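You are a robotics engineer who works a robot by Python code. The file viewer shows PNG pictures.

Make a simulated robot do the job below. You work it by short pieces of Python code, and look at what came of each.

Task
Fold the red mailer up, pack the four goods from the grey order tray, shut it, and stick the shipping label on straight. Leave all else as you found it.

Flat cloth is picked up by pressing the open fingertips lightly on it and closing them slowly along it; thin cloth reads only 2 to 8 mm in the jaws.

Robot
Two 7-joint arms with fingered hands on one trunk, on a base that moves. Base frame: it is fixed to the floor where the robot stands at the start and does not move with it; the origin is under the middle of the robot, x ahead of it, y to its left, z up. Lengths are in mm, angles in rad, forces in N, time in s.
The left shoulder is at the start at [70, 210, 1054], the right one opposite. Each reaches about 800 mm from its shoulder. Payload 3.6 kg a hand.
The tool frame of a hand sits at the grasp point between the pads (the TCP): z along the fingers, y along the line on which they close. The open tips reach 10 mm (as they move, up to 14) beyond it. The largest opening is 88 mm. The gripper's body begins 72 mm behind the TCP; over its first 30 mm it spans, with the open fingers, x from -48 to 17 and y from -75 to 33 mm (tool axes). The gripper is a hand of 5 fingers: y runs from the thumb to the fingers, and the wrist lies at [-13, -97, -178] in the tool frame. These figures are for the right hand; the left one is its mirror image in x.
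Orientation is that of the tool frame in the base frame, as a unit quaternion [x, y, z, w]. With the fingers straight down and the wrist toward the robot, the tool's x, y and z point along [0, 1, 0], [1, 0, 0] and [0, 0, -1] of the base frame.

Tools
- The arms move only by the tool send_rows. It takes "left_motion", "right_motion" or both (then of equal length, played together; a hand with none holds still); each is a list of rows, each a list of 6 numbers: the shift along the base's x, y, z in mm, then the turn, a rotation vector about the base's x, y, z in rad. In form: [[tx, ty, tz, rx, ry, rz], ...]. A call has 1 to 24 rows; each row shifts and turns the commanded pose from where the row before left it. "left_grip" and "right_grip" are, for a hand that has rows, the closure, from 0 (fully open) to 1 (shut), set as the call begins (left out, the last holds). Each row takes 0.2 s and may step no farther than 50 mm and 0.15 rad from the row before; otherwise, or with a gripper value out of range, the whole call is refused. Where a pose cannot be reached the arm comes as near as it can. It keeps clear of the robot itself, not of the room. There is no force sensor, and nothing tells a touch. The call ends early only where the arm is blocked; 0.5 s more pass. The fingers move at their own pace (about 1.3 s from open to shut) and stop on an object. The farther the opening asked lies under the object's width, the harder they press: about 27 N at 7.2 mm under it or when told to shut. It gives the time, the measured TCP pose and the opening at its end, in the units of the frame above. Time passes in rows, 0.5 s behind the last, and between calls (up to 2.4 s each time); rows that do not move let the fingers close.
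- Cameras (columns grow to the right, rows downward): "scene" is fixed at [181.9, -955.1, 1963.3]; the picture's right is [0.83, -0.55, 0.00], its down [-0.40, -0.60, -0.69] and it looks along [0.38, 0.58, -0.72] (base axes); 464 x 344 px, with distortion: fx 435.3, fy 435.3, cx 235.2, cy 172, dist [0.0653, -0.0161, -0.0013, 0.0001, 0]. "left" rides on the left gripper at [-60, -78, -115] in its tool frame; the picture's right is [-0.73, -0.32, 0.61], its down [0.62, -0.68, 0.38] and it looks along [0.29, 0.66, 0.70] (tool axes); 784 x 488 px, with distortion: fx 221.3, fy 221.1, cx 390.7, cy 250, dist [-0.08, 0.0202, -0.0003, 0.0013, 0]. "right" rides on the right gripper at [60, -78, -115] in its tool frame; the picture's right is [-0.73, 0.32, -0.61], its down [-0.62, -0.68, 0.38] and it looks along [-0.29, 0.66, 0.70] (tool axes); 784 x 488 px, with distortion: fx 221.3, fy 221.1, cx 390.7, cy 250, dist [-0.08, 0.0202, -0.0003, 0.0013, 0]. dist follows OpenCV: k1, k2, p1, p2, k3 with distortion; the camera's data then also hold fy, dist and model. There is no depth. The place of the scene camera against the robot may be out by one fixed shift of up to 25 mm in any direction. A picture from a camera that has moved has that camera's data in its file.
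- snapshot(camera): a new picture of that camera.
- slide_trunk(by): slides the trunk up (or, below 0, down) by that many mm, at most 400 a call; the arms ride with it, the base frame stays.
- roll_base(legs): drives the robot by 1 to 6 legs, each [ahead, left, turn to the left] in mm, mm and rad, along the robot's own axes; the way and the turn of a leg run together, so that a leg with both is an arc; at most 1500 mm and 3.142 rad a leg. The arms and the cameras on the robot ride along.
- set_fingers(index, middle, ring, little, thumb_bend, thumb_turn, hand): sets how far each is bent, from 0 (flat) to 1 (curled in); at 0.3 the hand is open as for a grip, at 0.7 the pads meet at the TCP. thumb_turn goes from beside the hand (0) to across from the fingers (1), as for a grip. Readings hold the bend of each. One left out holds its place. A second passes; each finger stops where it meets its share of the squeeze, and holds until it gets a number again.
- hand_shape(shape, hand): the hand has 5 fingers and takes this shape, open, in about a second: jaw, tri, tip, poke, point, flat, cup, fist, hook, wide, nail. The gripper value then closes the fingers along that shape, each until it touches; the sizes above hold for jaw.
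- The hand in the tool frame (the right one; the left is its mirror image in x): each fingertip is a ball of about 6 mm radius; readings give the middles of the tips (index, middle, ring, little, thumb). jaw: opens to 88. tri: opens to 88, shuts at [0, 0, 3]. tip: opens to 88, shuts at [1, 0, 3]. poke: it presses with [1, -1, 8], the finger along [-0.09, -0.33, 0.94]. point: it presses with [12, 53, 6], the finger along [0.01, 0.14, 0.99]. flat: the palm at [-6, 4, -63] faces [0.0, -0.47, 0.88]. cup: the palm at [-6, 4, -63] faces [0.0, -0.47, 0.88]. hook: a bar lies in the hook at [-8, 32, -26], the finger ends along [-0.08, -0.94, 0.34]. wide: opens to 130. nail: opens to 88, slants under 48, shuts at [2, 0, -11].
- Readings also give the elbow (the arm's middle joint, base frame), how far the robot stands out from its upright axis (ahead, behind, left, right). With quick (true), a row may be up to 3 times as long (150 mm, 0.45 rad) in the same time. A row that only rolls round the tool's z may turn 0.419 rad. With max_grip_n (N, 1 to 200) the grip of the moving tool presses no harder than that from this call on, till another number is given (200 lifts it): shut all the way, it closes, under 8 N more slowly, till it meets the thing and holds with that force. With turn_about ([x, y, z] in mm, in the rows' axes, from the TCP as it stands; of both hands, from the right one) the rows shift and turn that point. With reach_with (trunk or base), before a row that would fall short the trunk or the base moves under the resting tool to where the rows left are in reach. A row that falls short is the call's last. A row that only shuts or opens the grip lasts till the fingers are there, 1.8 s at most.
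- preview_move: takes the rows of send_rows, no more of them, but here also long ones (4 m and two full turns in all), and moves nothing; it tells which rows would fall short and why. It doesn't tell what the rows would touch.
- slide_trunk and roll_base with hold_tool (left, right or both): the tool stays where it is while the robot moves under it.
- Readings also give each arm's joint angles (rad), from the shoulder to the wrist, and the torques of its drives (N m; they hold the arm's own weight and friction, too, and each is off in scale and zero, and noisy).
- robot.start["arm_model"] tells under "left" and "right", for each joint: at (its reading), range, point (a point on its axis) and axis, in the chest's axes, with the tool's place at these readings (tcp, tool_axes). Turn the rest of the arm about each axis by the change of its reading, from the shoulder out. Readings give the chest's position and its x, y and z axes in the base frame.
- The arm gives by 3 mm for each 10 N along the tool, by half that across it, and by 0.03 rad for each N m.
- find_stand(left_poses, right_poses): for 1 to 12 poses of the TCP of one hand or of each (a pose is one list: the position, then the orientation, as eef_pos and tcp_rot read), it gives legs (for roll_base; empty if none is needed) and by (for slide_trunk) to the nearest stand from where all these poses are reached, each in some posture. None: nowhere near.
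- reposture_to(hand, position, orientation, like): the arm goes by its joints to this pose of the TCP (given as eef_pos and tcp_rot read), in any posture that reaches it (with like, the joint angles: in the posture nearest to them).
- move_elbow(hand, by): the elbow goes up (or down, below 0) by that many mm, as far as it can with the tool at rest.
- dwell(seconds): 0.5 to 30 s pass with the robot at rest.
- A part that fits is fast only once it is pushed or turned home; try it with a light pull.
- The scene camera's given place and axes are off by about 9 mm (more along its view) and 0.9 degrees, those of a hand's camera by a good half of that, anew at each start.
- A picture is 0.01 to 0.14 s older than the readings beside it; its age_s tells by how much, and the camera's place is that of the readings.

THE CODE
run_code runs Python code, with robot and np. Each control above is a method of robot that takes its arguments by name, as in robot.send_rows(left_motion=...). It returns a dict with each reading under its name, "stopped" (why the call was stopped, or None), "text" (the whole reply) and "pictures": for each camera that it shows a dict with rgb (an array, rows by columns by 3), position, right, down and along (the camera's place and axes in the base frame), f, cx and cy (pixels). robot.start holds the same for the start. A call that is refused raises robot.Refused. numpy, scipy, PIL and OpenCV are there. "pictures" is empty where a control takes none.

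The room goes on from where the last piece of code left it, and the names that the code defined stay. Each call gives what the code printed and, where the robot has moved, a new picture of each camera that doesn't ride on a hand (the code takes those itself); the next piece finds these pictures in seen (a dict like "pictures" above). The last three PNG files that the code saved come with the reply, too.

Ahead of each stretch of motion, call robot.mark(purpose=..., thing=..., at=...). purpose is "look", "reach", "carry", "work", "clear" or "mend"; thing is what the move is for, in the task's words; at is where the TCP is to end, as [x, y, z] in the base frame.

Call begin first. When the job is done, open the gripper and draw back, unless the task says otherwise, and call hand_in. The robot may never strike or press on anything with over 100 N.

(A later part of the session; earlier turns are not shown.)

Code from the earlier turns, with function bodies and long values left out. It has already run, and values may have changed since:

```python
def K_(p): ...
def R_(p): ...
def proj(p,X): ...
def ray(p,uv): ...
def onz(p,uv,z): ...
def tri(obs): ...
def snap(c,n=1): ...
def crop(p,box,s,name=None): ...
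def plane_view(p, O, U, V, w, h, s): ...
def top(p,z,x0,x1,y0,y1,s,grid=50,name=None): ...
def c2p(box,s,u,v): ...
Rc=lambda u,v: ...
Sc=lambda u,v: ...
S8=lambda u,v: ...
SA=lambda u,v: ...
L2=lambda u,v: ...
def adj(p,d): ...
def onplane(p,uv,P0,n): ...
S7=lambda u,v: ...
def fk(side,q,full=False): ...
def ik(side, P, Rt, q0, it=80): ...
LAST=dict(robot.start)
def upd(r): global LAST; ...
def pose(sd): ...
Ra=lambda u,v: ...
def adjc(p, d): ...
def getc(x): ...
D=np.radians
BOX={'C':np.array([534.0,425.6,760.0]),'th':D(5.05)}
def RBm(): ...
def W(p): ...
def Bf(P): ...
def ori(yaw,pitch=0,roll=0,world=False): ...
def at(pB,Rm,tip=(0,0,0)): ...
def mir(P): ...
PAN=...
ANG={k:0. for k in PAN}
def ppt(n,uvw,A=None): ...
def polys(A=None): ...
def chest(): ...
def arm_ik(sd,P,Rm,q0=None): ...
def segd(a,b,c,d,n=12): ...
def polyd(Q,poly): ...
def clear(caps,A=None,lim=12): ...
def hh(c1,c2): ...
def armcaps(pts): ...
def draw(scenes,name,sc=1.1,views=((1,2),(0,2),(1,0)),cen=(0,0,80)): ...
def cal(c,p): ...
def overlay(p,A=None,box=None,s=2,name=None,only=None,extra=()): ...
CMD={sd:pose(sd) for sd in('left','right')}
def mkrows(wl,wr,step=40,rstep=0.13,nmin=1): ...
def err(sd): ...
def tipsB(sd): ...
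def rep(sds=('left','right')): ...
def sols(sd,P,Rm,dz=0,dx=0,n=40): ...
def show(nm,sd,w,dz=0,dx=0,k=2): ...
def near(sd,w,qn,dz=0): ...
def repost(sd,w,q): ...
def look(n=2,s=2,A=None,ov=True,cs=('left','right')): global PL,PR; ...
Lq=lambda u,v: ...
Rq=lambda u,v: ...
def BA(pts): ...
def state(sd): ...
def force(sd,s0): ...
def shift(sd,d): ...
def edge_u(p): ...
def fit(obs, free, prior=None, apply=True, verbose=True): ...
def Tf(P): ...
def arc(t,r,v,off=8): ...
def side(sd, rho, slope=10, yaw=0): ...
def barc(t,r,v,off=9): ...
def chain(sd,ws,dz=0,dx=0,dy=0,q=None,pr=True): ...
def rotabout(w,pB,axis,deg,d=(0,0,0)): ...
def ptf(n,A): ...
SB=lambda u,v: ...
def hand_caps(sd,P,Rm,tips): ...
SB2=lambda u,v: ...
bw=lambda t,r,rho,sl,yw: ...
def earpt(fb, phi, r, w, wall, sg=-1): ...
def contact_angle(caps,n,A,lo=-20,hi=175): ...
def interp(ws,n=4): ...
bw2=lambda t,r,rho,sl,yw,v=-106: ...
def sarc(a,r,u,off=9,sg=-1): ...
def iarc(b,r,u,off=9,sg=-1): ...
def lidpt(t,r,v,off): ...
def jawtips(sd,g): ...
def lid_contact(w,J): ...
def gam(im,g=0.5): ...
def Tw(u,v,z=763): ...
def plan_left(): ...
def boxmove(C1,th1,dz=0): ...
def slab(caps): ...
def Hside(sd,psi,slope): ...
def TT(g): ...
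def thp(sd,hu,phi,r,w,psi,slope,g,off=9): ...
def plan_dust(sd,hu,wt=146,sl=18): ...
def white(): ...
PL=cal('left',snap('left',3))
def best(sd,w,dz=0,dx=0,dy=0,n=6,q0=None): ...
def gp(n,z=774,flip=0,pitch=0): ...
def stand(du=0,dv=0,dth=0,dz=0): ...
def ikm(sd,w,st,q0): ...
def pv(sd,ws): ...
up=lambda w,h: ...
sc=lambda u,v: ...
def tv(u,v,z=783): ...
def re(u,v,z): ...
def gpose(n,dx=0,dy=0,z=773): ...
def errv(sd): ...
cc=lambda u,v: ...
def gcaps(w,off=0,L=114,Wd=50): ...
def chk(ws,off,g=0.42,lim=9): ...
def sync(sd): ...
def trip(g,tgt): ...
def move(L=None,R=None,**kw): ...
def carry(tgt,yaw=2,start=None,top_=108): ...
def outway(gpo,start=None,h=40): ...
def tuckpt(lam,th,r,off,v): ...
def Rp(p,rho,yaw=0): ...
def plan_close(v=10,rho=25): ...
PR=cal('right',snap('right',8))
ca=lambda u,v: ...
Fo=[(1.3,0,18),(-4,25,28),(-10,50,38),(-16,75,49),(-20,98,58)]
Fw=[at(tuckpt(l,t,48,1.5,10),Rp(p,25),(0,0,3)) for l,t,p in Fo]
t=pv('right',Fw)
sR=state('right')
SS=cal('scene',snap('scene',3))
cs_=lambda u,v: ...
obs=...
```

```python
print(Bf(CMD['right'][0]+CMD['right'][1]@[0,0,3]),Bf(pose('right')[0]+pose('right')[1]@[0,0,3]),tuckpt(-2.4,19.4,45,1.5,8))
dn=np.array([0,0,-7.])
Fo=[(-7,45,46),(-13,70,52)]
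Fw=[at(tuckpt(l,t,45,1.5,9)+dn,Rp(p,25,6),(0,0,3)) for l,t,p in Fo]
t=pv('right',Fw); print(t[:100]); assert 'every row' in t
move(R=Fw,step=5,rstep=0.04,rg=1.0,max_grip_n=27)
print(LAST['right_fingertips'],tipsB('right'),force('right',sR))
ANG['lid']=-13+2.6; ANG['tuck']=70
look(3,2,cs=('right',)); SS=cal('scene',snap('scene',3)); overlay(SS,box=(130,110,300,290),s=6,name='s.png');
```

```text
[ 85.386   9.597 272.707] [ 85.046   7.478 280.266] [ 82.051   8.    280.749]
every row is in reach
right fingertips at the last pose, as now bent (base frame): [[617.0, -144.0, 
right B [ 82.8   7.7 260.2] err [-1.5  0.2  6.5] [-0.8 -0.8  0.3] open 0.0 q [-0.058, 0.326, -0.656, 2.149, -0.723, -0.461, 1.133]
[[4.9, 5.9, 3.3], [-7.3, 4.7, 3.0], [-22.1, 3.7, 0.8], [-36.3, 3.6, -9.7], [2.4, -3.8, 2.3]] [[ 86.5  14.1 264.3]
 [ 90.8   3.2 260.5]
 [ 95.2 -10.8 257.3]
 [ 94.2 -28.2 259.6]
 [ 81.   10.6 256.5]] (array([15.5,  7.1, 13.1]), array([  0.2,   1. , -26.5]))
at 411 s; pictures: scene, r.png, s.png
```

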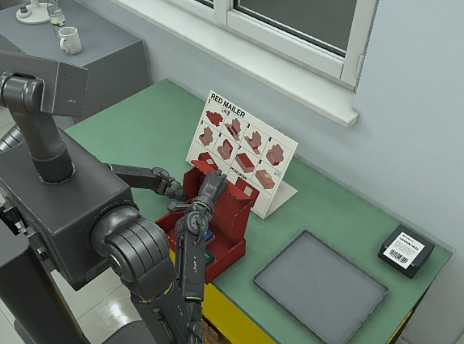

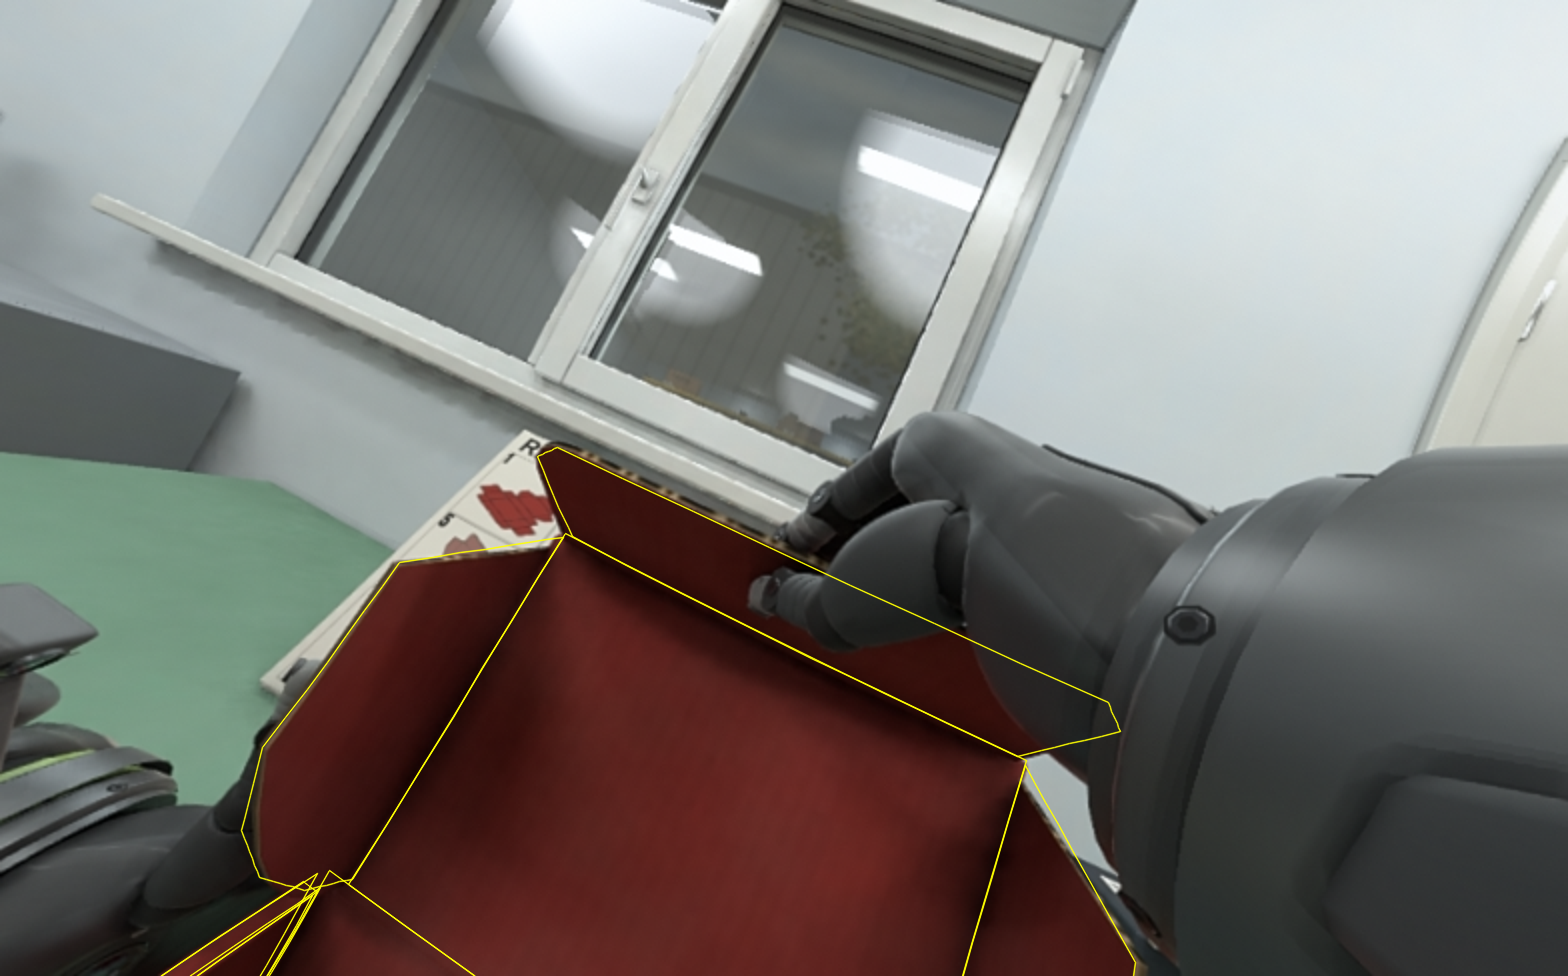

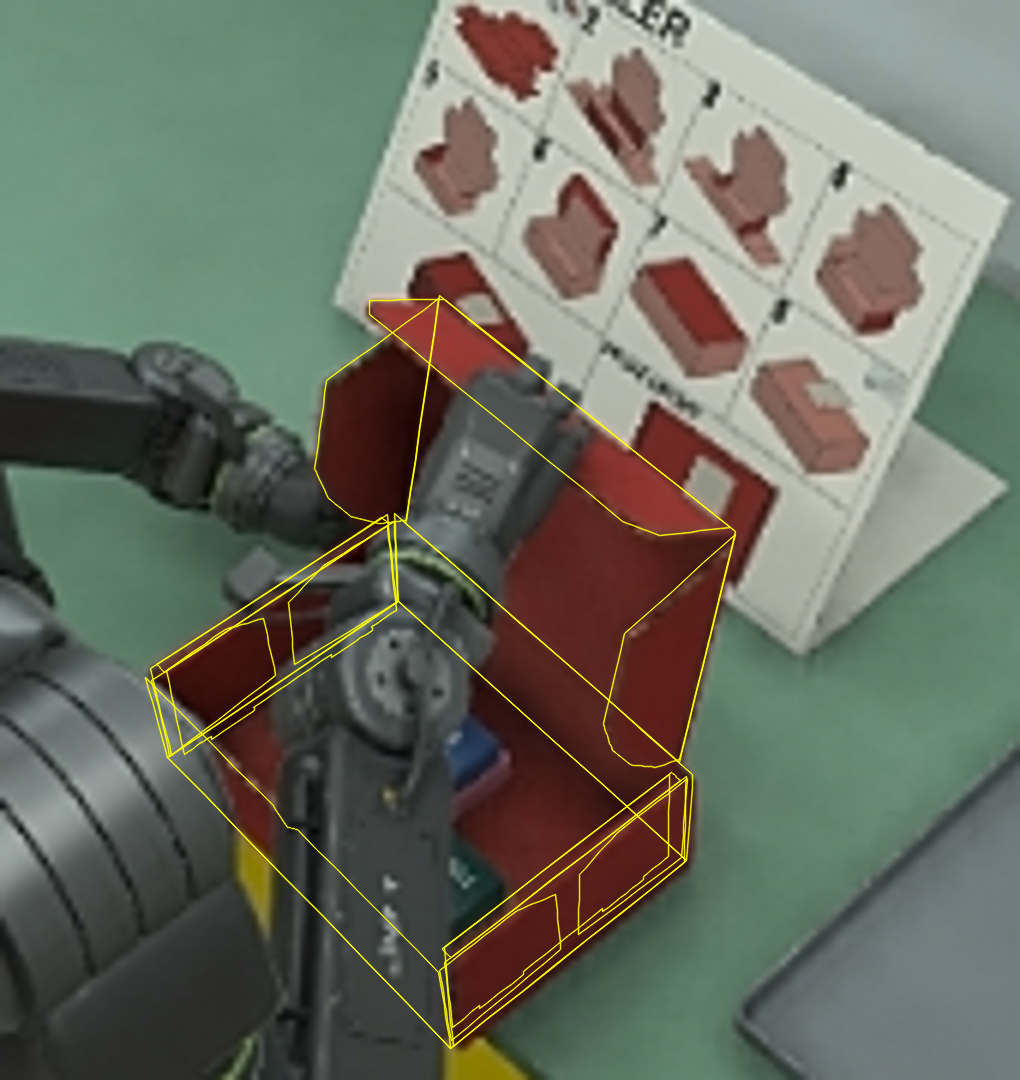

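```python
print(ANG, BOX)
rep()
```

```text
{'base': 0.0, 'front': 88, 'back': 87.35389286971484, 'lid': -10.4, 'tuck': 70, 'eFL': 88, 'eBL': 89, 'outL': 90, 'spL': 90, 'inL': 90, 'duL': 85.98439716269189, 'eFR': 90, 'eBR': 90, 'outR': 90, 'spR': 90, 'inR': 90, 'duR': 90, 'pitch': 0, 'roll': 0, 'lift': 0} {'C': array([ 531.443, -172.532,  763.   ]), 'th': np.float64(0.16375088419690692)}
left B [56.5 70.5 58.3] err [ 0.9 -1.7 -1.4] [0.5 0.1 0.2] open 126.0 q [0.426, 0.435, -0.864, 0.885, 2.426, -1.047, -0.487]
right B [ 82.8   7.7 260.2] err [-1.5  0.2  6.5] [-0.8 -0.8  0.3] open 0.0 q [-0.058, 0.326, -0.656, 2.149, -0.723, -0.461, 1.133]
at 411 s; pictures: none, as the robot has not moved
```

```python
look(2,2)
SS=cal('scene',snap('scene',4))
print(proj(SS,W([0,0,100])))
crop(SS,(130,60,330,260),5,'s.png')
```

```text
[[198.085 225.82 ]]
(L=None, R=None, lg=None, rg=None, step=40, rstep=0.13, nmin=1, prev=False, quiet=False, **kw)
at 411 s; pictures: l.png, r.png, s.png
```

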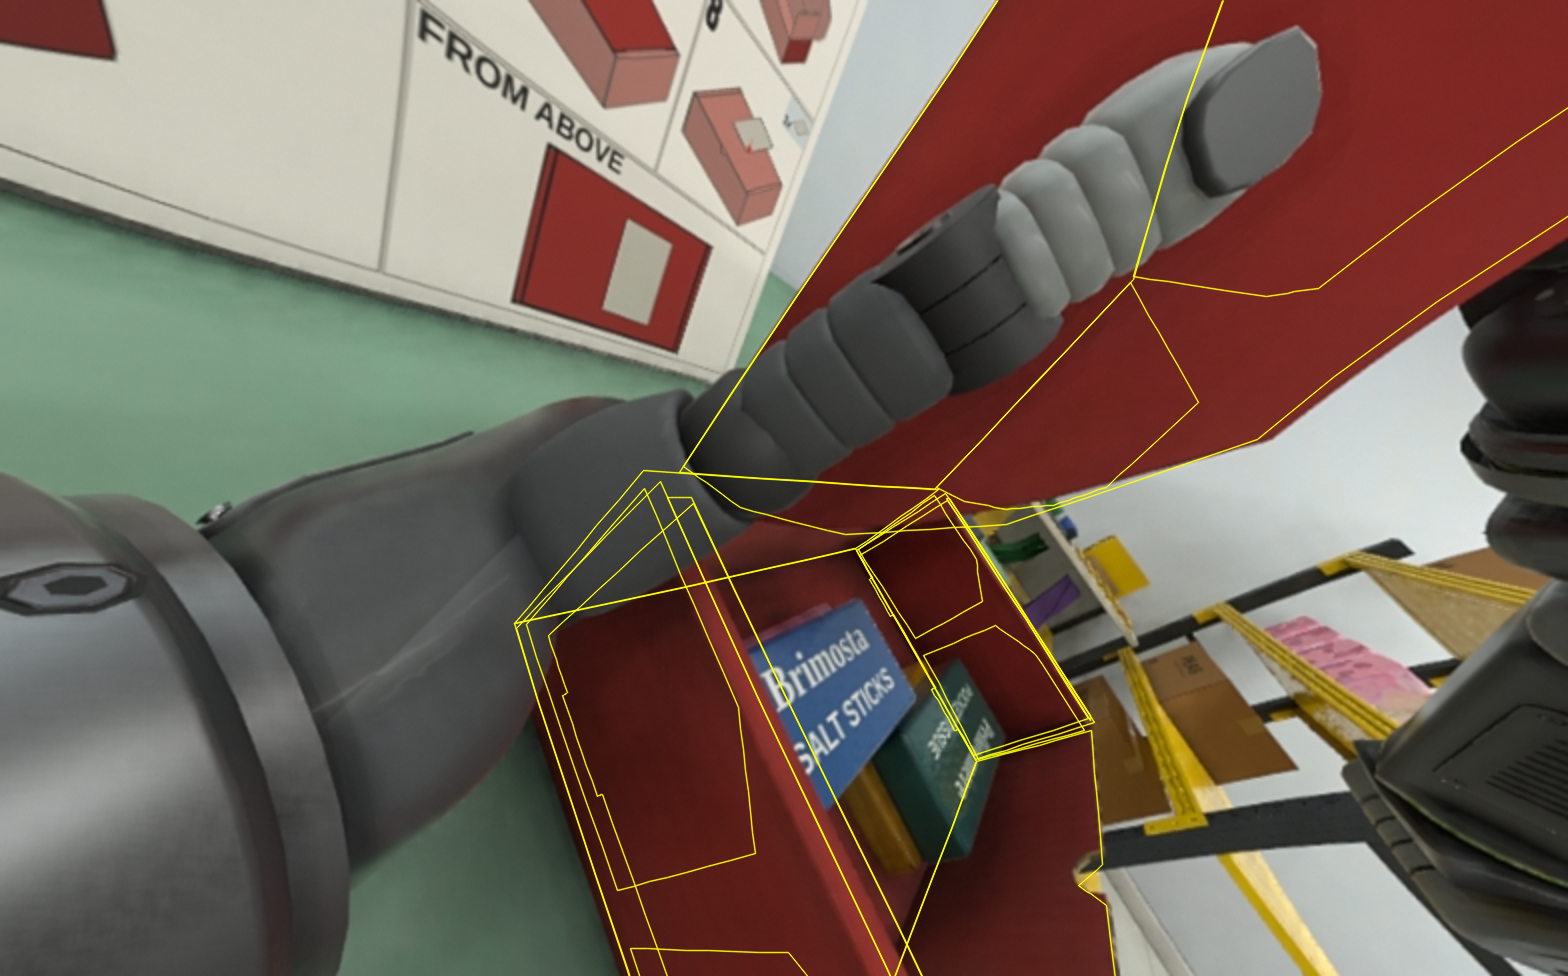

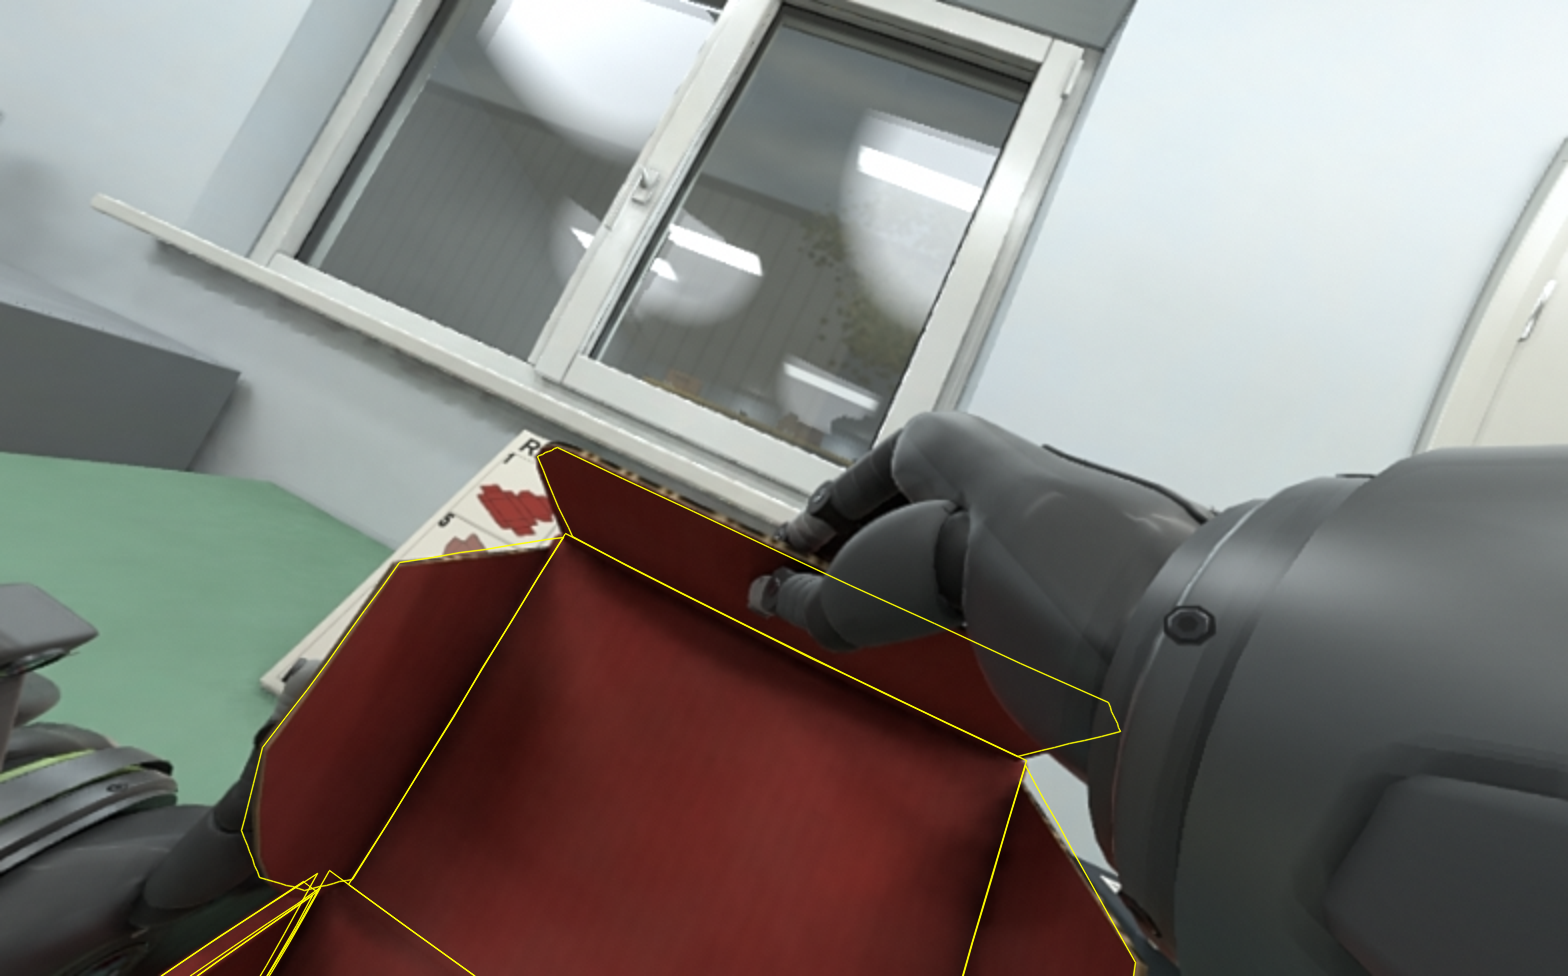

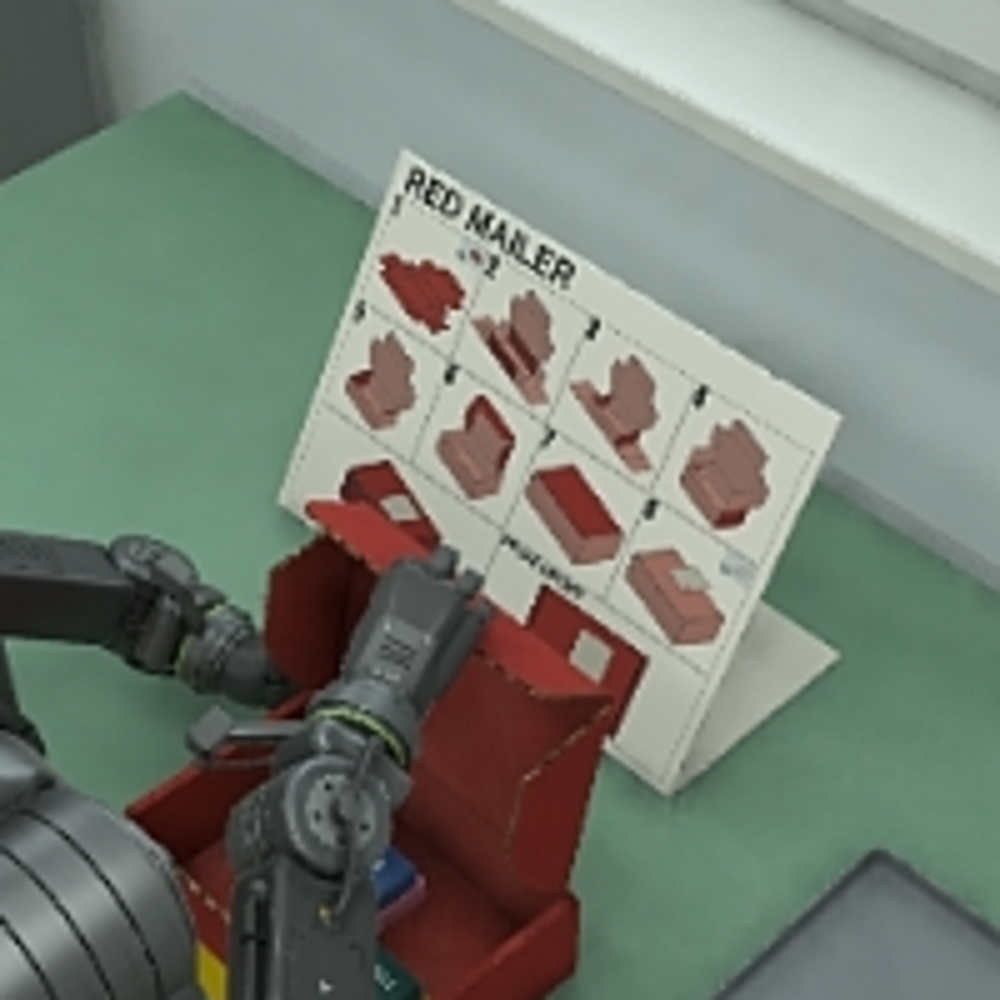

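```python
def tk(l,t,p,yaw=6,r=45,off=1.5,v=9,dz=-7,tip=(0,0,3),du=0): return at(tuckpt(l,t,r,off,v)+np.array([du,0,dz]),Rp(p,25,yaw),tip)
ws=[tk(-15,83,55),tk(-17,96,58)]
print(pv('right',ws))
for w in ws: print(Bf(w[0]).round(1))
print(force('right',sR))
```

```text
every row is in reach
right fingertips at the last pose, as now bent (base frame): [[619.0, -144.0, 1003.0], [626.0, -155.0, 999.0], [633.0, -168.0, 996.0], [633.0, -185.0, 998.0], [615.0, -149.0, 994.0]]
[ 85.5   7.5 244.7]
[ 88.1   7.5 234.9]
(array([15.5,  7.1, 13.1]), array([  0.2,   1. , -26.5]))
at 411 s; pictures: scene
```

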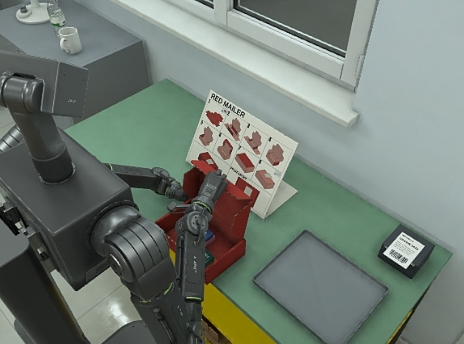

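```python
robot.mark(purpose='work',thing='tuck flap of the red mailer',at=ws[-1][0].round().tolist())
move(R=ws,step=6)
print(force('right',sR)); print(tipsB('right'))
ANG['lid']=-17+2.6; ANG['tuck']=96
look(2,2)
```

```text
right B [ 86.5   7.2 244.1] err [-1.6 -0.3  9.2] [-0.8 -1.3  0. ] open 0.0 q [-0.197, 0.143, -0.49, 2.03, -0.99, -0.14, 1.204]
(array([14.7,  3.7, 17.4]), array([  4.6,   0.6, -43.9]))
[[ 90.3  13.2 247.2]
 [ 95.5   2.4 246.8]
 [103.2 -13.2 244.3]
 [ 99.  -28.8 243.9]
 [ 85.1   8.5 239.2]]
at 412 s; pictures: scene, l.png, r.png
```

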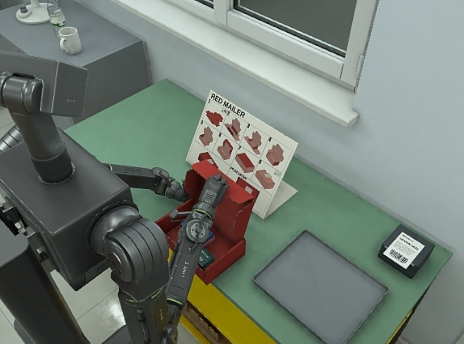

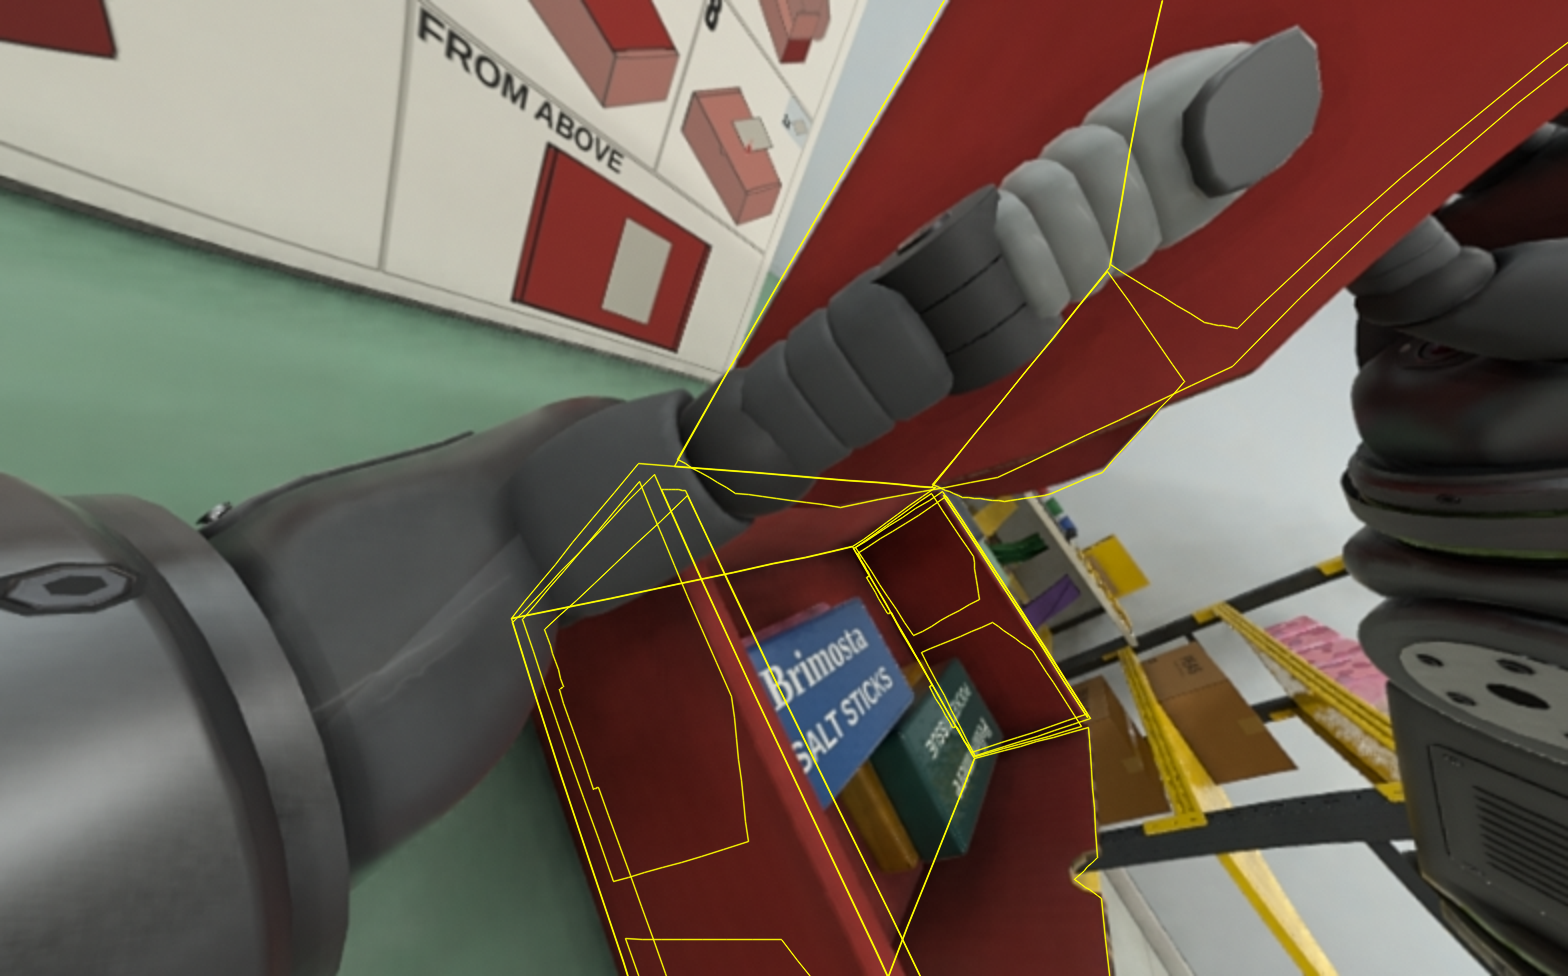

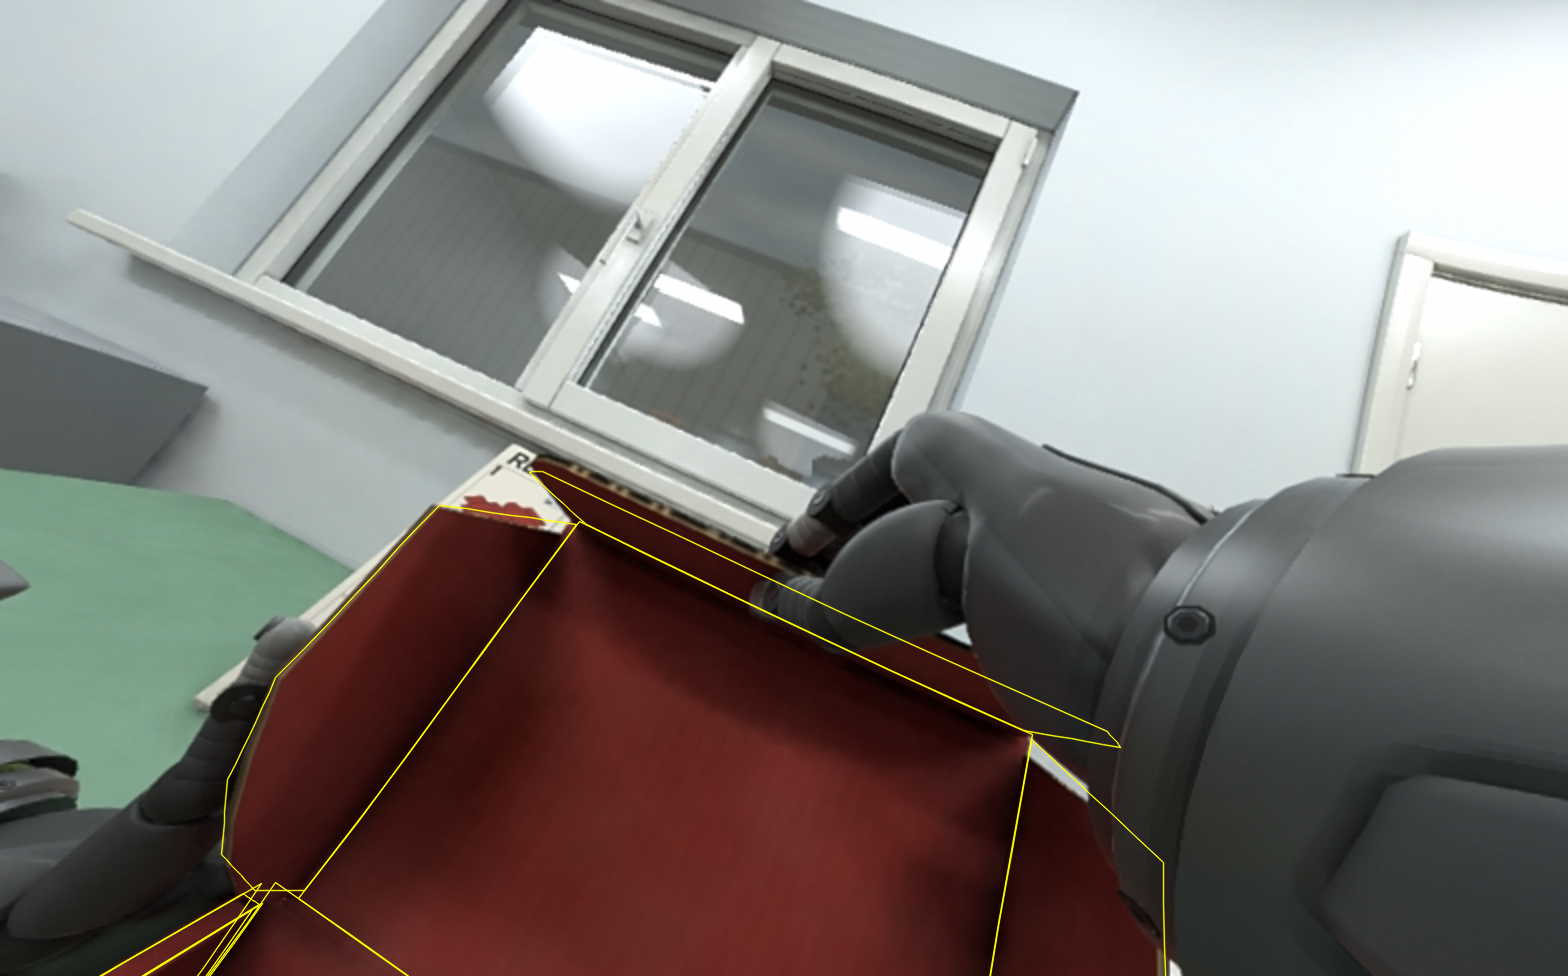

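```python
print(PAN['tuck'] if 'tuck' in PAN else PAN.keys()); print(PAN['lid']); print(PAN['duL'])
a=crop(PR,(200,200,400,330),6,'a.png'); b=crop(PR,(420,270,620,420),6,'b.png')
rep()
```

```text
('lid', (321, 0), (0, -1), [(321, -110), (321, 110), (378, 110), (391, 96), (391, -96), (378, -110)])
('back', (160, 0), (0, -1), [(160, -114), (160, 114), (321, 114), (321, -114)])
('lid', (0, 114), (1, 0), [(162, 114), (168, 134), (182, 155), (202, 172), (228, 184), (288, 183), (319, 114)])
left B [55.5 71.  59.1] err [-0.1 -1.1 -0.6] [0.5 0.1 0.2] open 126.4 q [0.426, 0.435, -0.864, 0.885, 2.426, -1.049, -0.489]
right B [ 86.5   7.2 244.1] err [-1.6 -0.3  9.2] [-0.8 -1.3  0. ] open 0.0 q [-0.197, 0.143, -0.49, 2.03, -0.99, -0.14, 1.204]
at 412 s; pictures: a.png, b.png
```

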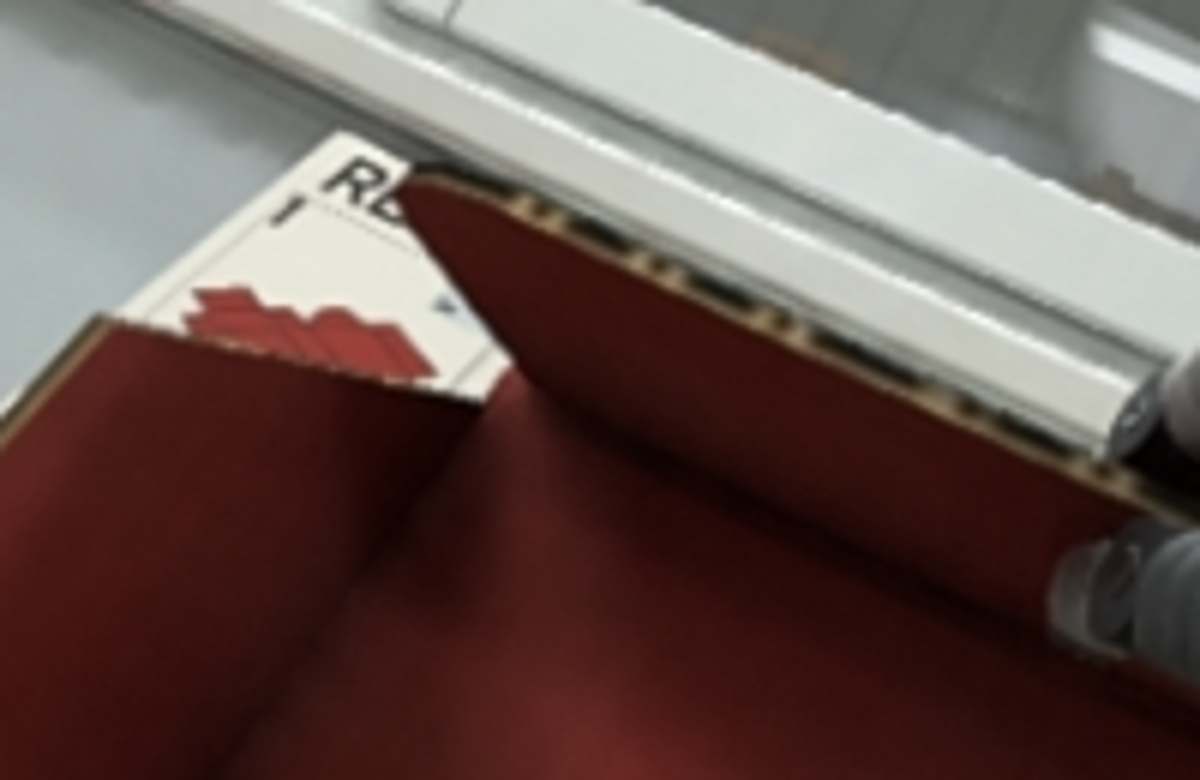

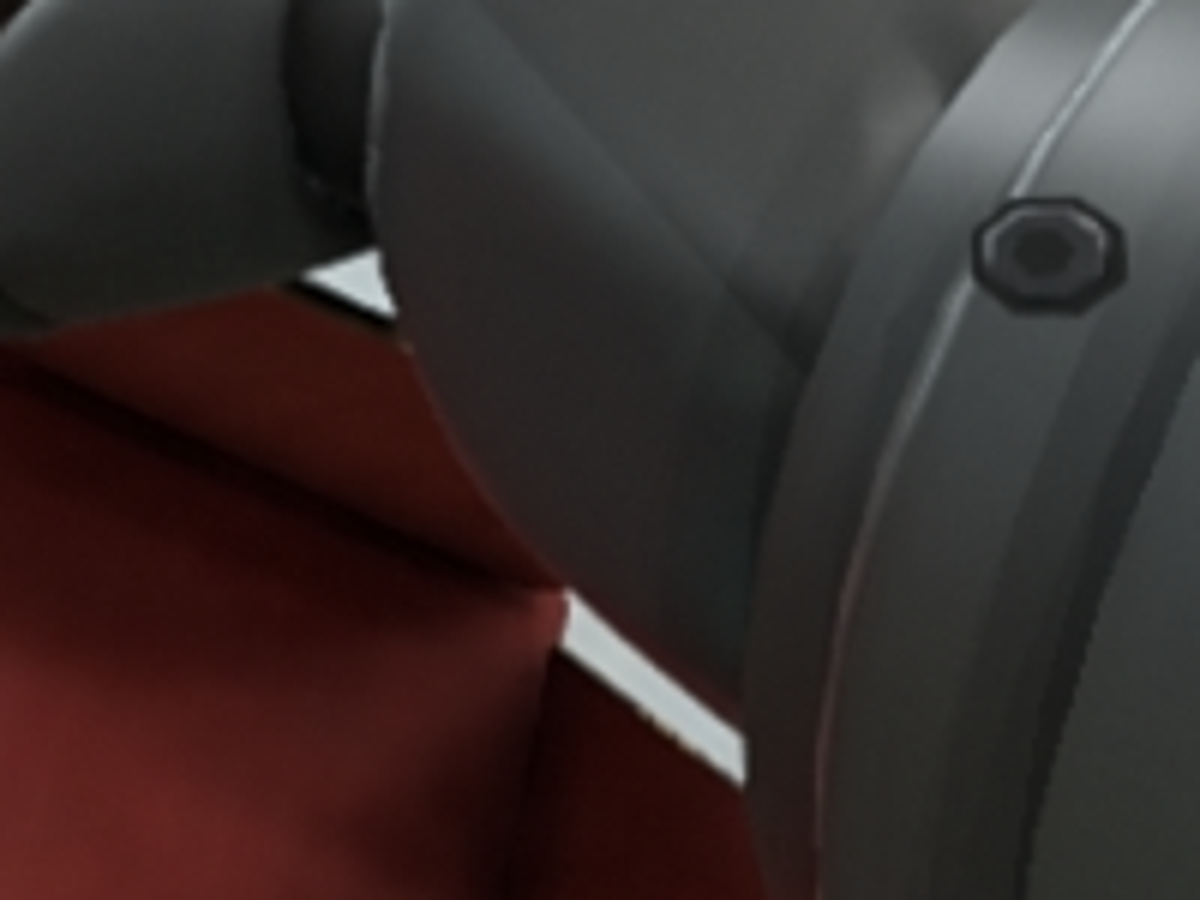

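```python
A_=lambda u,v:c2p((200,200,400,330),6,u,v); B_=lambda u,v:c2p((420,270,620,420),6,u,v)
obs=[(PR,A_(395,192),'tuck',(378,110)),(PR,A_(430,180),'tuck',(391,96)),(PR,A_(105,320),'duL',(288,183)),(PR,A_(512,368),'lid',(321,114)),(PR,B_(568,595),'lid',(321,-114))]
fit(obs,['lid','tuck','duL'],apply=False)
fit(obs,['lid','tuck','duL','th'],apply=False)
fit(obs,['lid','tuck','duL','th','x','y'],apply=False)
print(BOX)
```

```text
{'lid': -13.7, 'tuck': 92.8, 'duL': 86.6} res [0.6 1.1 0.6 4.  3.4]
{'lid': -14.1, 'tuck': 93.0, 'duL': 87.1, 'th': 9.9} res [1.3 0.6 1.  3.2 2.8]
{'lid': -16.4, 'tuck': 93.6, 'duL': 88.5, 'th': 11.5, 'x': 524.2, 'y': -179.4} res [2.  1.3 1.  0.4 0.3]
{'C': array([ 531.443, -172.532,  763.   ]), 'th': np.float64(0.16375088419690692)}
at 412 s; pictures: none, as the robot has not moved
```

```python
fit(obs,['lid','tuck','duL'],apply=True)
print({k:v for k,v in LAST.items() if 'bend' in k or 'finger' in k})
P,Rm=pose('right'); TT=(np.array([W(t) for t in tipsB('right')])-P)@Rm; print(TT.round(1))
for n in ['TML','TIL','trL']:
    o=globals()[n]; print(n, type(o), o if not callable(o) else [np.round(o(b),1) for b in (.6,.7,.8,.9,1.)])
print(tipsB('left'))
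```

```text
{'lid': -13.7, 'tuck': 92.8, 'duL': 86.6} res [0.6 1.1 0.6 4.  3.4]
{'left_bend': [0.37, 0.37, 0.36, 0.3, 0.0, 0.04], 'left_fingertips': [[-5.0, 42.7, 2.5], [9.3, 43.2, 0.5], [22.9, 44.2, 1.2], [36.5, 47.3, -15.7], [-90.0, -39.1, -76.0]], 'right_bend': [0.69, 0.7, 0.68, 0.7, 0.73, 1.0], 'right_fingertips': [[4.0, 5.0, 4.3], [-7.8, 6.6, 2.9], [-25.3, 7.2, 2.0], [-37.0, 3.7, -8.6], [0.8, -4.8, 1.9]]}
[[  4.1   5.    4.3]
 [ -7.8   6.6   2.9]
 [-25.3   7.2   2. ]
 [-37.    3.7  -8.6]
 [  0.8  -4.8   1.9]]
TML <class 'numpy.ndarray'> [ 8.9 41.5  3.4]
TIL <class 'numpy.ndarray'> [-6.  40.5  4. ]
trL <class 'numpy.ndarray'> [[ -8.6  38.    4.4]
 [  9.7  41.2   2.5]
 [ 22.6  44.    0.2]
 [ 37.4  47.3 -15.9]
 [-88.8 -39.1 -74.9]]
[[ 94.1  52.1  56.7]
 [ 93.7  56.   42.8]
 [ 92.8  57.2  29.2]
 [100.8  73.7  17.2]
 [ 59.5 140.6 161.8]]
at 412 s; pictures: none, as the robot has not moved
```

```python
def ft(l,t,r,p,yaw,v=13,fing=(0,1),comp=7.5,off=6.3,rho=25):
    Rm=Rp(p,rho,yaw); a=D(l+t); n=np.array([np.cos(a),0,np.sin(a)])
    T_=np.array(LAST['right_fingertips'])
    d=[(RBm().T@Rm@(T_[i]-T_[0]))@n for i in fing]
    pB=tuckpt(l,t,r,off,v)-n*min(d)-n*comp
    return at(pB,Rm,T_[0])
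def rel(tip,l,t):
    K=tuckpt(l,t,0,0,0); a=D(l+t); d=tip-K
    return np.array([d@np.array([-np.sin(a),0,np.cos(a)]),d@np.array([np.cos(a),0,np.sin(a)]),tip[1]])
path=[(-5,101,43,57,6,(0,1,2,3)),(8,101,42,56,6,(0,1,2,3)),(20,102,41,55,8,(0,1,2,3)),(30,102,40,54,10,(0,1)),(42,102,38,53,12,(0,1)),(52,103,37,51,15,(0,1)),(62,104,36,50,17,(0,1)),(69,103,35,50,17,(0,1))]
ws=[ft(l,t,r,p,y,fing=f) for l,t,r,p,y,f in path]
T_=np.array(LAST['right_fingertips'])
for (l,t,r,p,y,f),w in zip(path,ws):
    print(l,Bf(w[0]).round(0),[rel(Bf(w[0]+w[1]@q),l,t).round(0).tolist() for q in T_[:4]])
print(pv('right',ws))
print(chain('right',ws,pr=True) if True else '')
```

```text
-5 [ 54.   7. 233.] [[43.0, 4.0, 13.0], [38.0, 3.0, 2.0], [31.0, -1.0, -13.0], [35.0, -1.0, -29.0]]
8 [ 19.   7. 226.] [[42.0, 7.0, 13.0], [37.0, 4.0, 2.0], [31.0, -1.0, -13.0], [35.0, -0.0, -29.0]]
20 [-12.   7. 211.] [[41.0, 9.0, 13.0], [37.0, 6.0, 2.0], [32.0, -1.0, -13.0], [35.0, 1.0, -29.0]]
30 [-29.   7. 189.] [[40.0, 3.0, 13.0], [36.0, -1.0, 3.0], [32.0, -9.0, -12.0], [35.0, -7.0, -28.0]]
42 [-50.   7. 165.] [[38.0, 4.0, 13.0], [35.0, -1.0, 3.0], [33.0, -10.0, -12.0], [34.0, -8.0, -28.0]]
52 [-64.   6. 142.] [[37.0, 5.0, 13.0], [35.0, -1.0, 3.0], [34.0, -11.0, -11.0], [35.0, -10.0, -27.0]]
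62 [-73.   6. 116.] [[36.0, 6.0, 13.0], [35.0, -1.0, 3.0], [37.0, -12.0, -11.0], [37.0, -11.0, -27.0]]
69 [-77.   6.  98.] [[35.0, 6.0, 13.0], [35.0, -1.0, 3.0], [38.0, -12.0, -11.0], [37.0, -10.0, -27.0]]
every row is in reach
right fingertips at the last pose, as now bent (base frame): [[456.0, -172.0, 864.0], [465.0, -181.0, 862.0], [477.0, -192.0, 859.0], [478.0, -209.0, 860.0], [452.0, -179.0, 857.0]]
[-0.31  0.13 -0.49  2.09 -1.01 -0.13  1.2 ] err 0.0 0.0 mg 0.43 elb [ -308. -1087.] 975.0 wr [ -55. -942.] 1000.0
[-0.45  0.08 -0.47  2.14 -1.09 -0.06  1.18] err 0.0 0.0 mg 0.37 elb [ -352. -1072.] 987.0 wr [ -90. -940.] 995.0
[-0.57  0.03 -0.42  2.15 -1.12  0.07  1.17] err 0.0 0.0 mg 0.36 elb [ -386. -1060.] 1002.0 wr [-117. -945.] 984.0
[-0.64 -0.01 -0.36  2.11 -1.12  0.2   1.14] err 0.0 0.0 mg 0.39 elb [ -403. -1047.] 1012.0 wr [-131. -951.] 965.0
[-0.7  -0.05 -0.31  2.06 -1.09  0.32  1.09] err 0.0 0.0 mg 0.35 elb [ -418. -1036.] 1022.0 wr [-147. -956.] 945.0
[-0.7  -0.02 -0.3   2.01 -1.08  0.36  1.1 ] err 0.0 0.0 mg 0.38 elb [ -418. -1047.] 1022.0 wr [-154. -964.] 928.0
[-0.69 -0.03 -0.27  1.93 -1.05  0.44  1.07] err 0.0 0.0 mg 0.37 elb [ -416. -1046.] 1020.0 wr [-158. -969.] 905.0
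[-0.69 -0.07 -0.23  1.85 -1.02  0.51  1.01] err 0.0 0.0 mg 0.33 elb [ -414. -1034.] 1020.0 wr [-163. -968.] 887.0
[(array([-0.306,  0.131, -0.494,  2.086, -1.015, -0.134,  1.199]), np.float64(0.011141686232029598), np.float64(0.0001373875187451665), np.float64(0.42713075759146957)), (array([-0.452,  0.078, -0.469,  2.139, -1.085, -0.06 ,  1.184]), np.float64(0.020540524958486687), np.float64(0.0002954199838260523), np.float64(0.37406262084563613)), (array([-0.574,  0.034, -0.424,  2.152, -1.121,  0.067,  1.172]), np.float64(0.015303926149563742), np.float64(0.00012382372812733787), np.float64(0.3614681033086571)), (array([-0.641, -0.015, -0.365,  2.11 , -1.118,  0.199,  1.143]), np.float64(0.005157591222697326), np.float64(2.9435247261128065e-05), np.float64(0.3868009931937461)), (array([-0.701, -0.054, -0.313,  2.06 , -1.091,  0.324,  1.089]), np.float64(0.018245796285632457), np.float64(9.289987724804465e-05), np.float64(0.34720049490188337)), (array([-0.702, -0.02 , -0.302,  2.009, -1.076,  0.365,  1.101]), np.float64(0.0038545935480797542), np.float64(5.904047565426689e-06), np.float64(0.38149293522741723)), (array([-0.694, -0.028, -0.27 ,  1.928, -1.048,  0.441,  1.07 ]), np.float64(0.0048571092114709025), np.float64(2.1226586815177234e-05), np.float64(0.3732930998614049)), (array([-0.691, -0.067, -0.233,  1.855, -1.018,  0.512,  1.009]), np.float64(0.0046691529271276), np.float64(2.1990512460405634e-05), np.float64(0.33403547457950594))]
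at 412 s; pictures: scene
```

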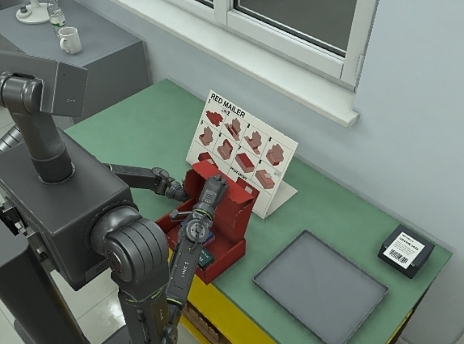

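```python
import io,contextlib
def tryp(ors):
    ws=[ft(l,t,r,p,y,fing=(0,1,2,3),rho=rho) for (l,t,r,_,_,_),(p,rho,y) in zip(path,ors)]
    with contextlib.redirect_stdout(io.StringIO()):
        res=chain('right',ws,pr=False)
    return ws,res
for rho,y,p1 in [(25,0,50),(15,0,50),(10,0,50),(5,0,50),(0,0,50),(0,0,40),(0,0,60),(10,-5,45),(25,-10,45),(25,-20,45),(10,0,35)]:
    ors=[(np.interp(k,[0,7],[57,p1]),np.interp(k,[-1,2],[25,rho]),np.interp(k,[-1,2],[6,y])) for k in range(8)]
    ws,res=tryp(ors)
    l,t=path[-1][:2]; w=ws[-1]
    print(rho,y,p1,'err',max(r[1] for r in res).round(1),max(r[2] for r in res).round(2),'mg',min(r[3] for r in res).round(2),res[-1][0].round(2),[rel(Bf(w[0]+w[1]@q),l,t).round(0)[:2].tolist() for q in T_[:4]])
```

```text
25 0 50 err 0.1 0.0 mg 0.0 [-0.83 -0.4  -0.13  1.81 -0.9   0.6   0.66] [[35.0, 9.0], [36.0, 5.0], [39.0, -1.0], [39.0, 5.0]]
15 0 50 err 0.1 0.0 mg 0.0 [-0.85 -0.4  -0.23  1.8  -0.54  0.51  0.19] [[35.0, 5.0], [35.0, 2.0], [36.0, -1.0], [35.0, 7.0]]
10 0 50 err 0.0 0.0 mg 0.0 [-0.84 -0.37 -0.3   1.78 -0.24  0.49 -0.15] [[35.0, 2.0], [34.0, 1.0], [35.0, -1.0], [33.0, 8.0]]
5 0 50 err 0.0 0.0 mg 0.0 [-0.79 -0.29 -0.41  1.75  0.21  0.53 -0.61] [[35.0, 0.0], [33.0, -0.0], [33.0, -1.0], [31.0, 9.0]]
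0 0 50 err 0.1 0.0 mg 0.0 [-0.75 -0.25 -0.49  1.72  0.49  0.63 -0.92] [[35.0, -1.0], [33.0, -1.0], [32.0, -0.0], [29.0, 10.0]]
0 0 40 err 0.1 0.0 mg 0.21 [-0.69 -0.12 -0.64  1.86 -1.97 -0.63  1.64] [[35.0, -1.0], [33.0, -1.0], [32.0, -1.0], [27.0, 9.0]]
0 0 60 err 0.1 0.0 mg 0.0 [-0.68 -0.23 -0.47  1.56  0.3   0.85 -0.71] [[35.0, -1.0], [33.0, -1.0], [32.0, 0.0], [31.0, 11.0]]
10 -5 45 err 0.0 0.0 mg 0.0 [-0.81 -0.31 -0.42  1.81  0.36  0.44 -0.7 ] [[35.0, -0.0], [34.0, -1.0], [35.0, -1.0], [33.0, 9.0]]
25 -10 45 err 0.0 0.0 mg 0.0 [-0.86 -0.4  -0.25  1.82 -0.44  0.44  0.23] [[35.0, 3.0], [36.0, 2.0], [40.0, -1.0], [40.0, 7.0]]
25 -20 45 err 0.0 0.0 mg 0.0 [-0.78 -0.29 -0.44  1.74  0.41  0.57 -0.54] [[35.0, -1.0], [37.0, -1.0], [41.0, -1.0], [41.0, 10.0]]
10 0 35 err 0.1 0.0 mg 0.0 [-0.9  -0.4  -0.36  1.97  0.2   0.1  -0.6 ] [[35.0, 2.0], [34.0, 1.0], [36.0, -1.0], [32.0, 7.0]]
at 412 s; pictures: none, as the robot has not moved
```

```python
w=tk(-13,100,58)
robot.mark(purpose='work',thing='tuck flap of the red mailer',at=w[0].round().tolist())
move(R=[w],step=6)
print(force('right',sR))
r=upd(robot.set_fingers(hand='right',thumb_bend=0.15)); rep(['right'])
print(force('right',sR)); print(tipsB('right'), LAST['right_bend'])
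ANG['lid']=-13+2.6; ANG['tuck']=98
look(2,2)
```

```text
right B [ 76.1   7.8 241.8] err [-0.2  0.3 10.2] [-1.  -2.2  0.2] open 0.0 q [-0.255, 0.103, -0.461, 2.044, -1.031, -0.08, 1.19]
(array([17.1,  5.7, 23.5]), array([ -6.8,   1.1, -45.4]))
right B [ 74.3   7.8 235.2] err [-1.9  0.3  3.6] [-0.6 -0.4  0.2] open 50.3 q [-0.253, 0.12, -0.475, 2.04, -1.011, -0.108, 1.199]
(array([11.8,  3.6,  7.3]), array([ -8.5,   1.1, -52.7]))
[[ 77.8  14.3 238.3]
 [ 87.3   0.5 238.5]
 [ 90.2 -12.5 237.8]
 [ 88.  -29.9 236.9]
 [ 44.6  -4.5 184.3]] [0.67, 0.66, 0.66, 0.69, 0.15, 1.0]
at 415 s; pictures: scene, l.png, r.png
```

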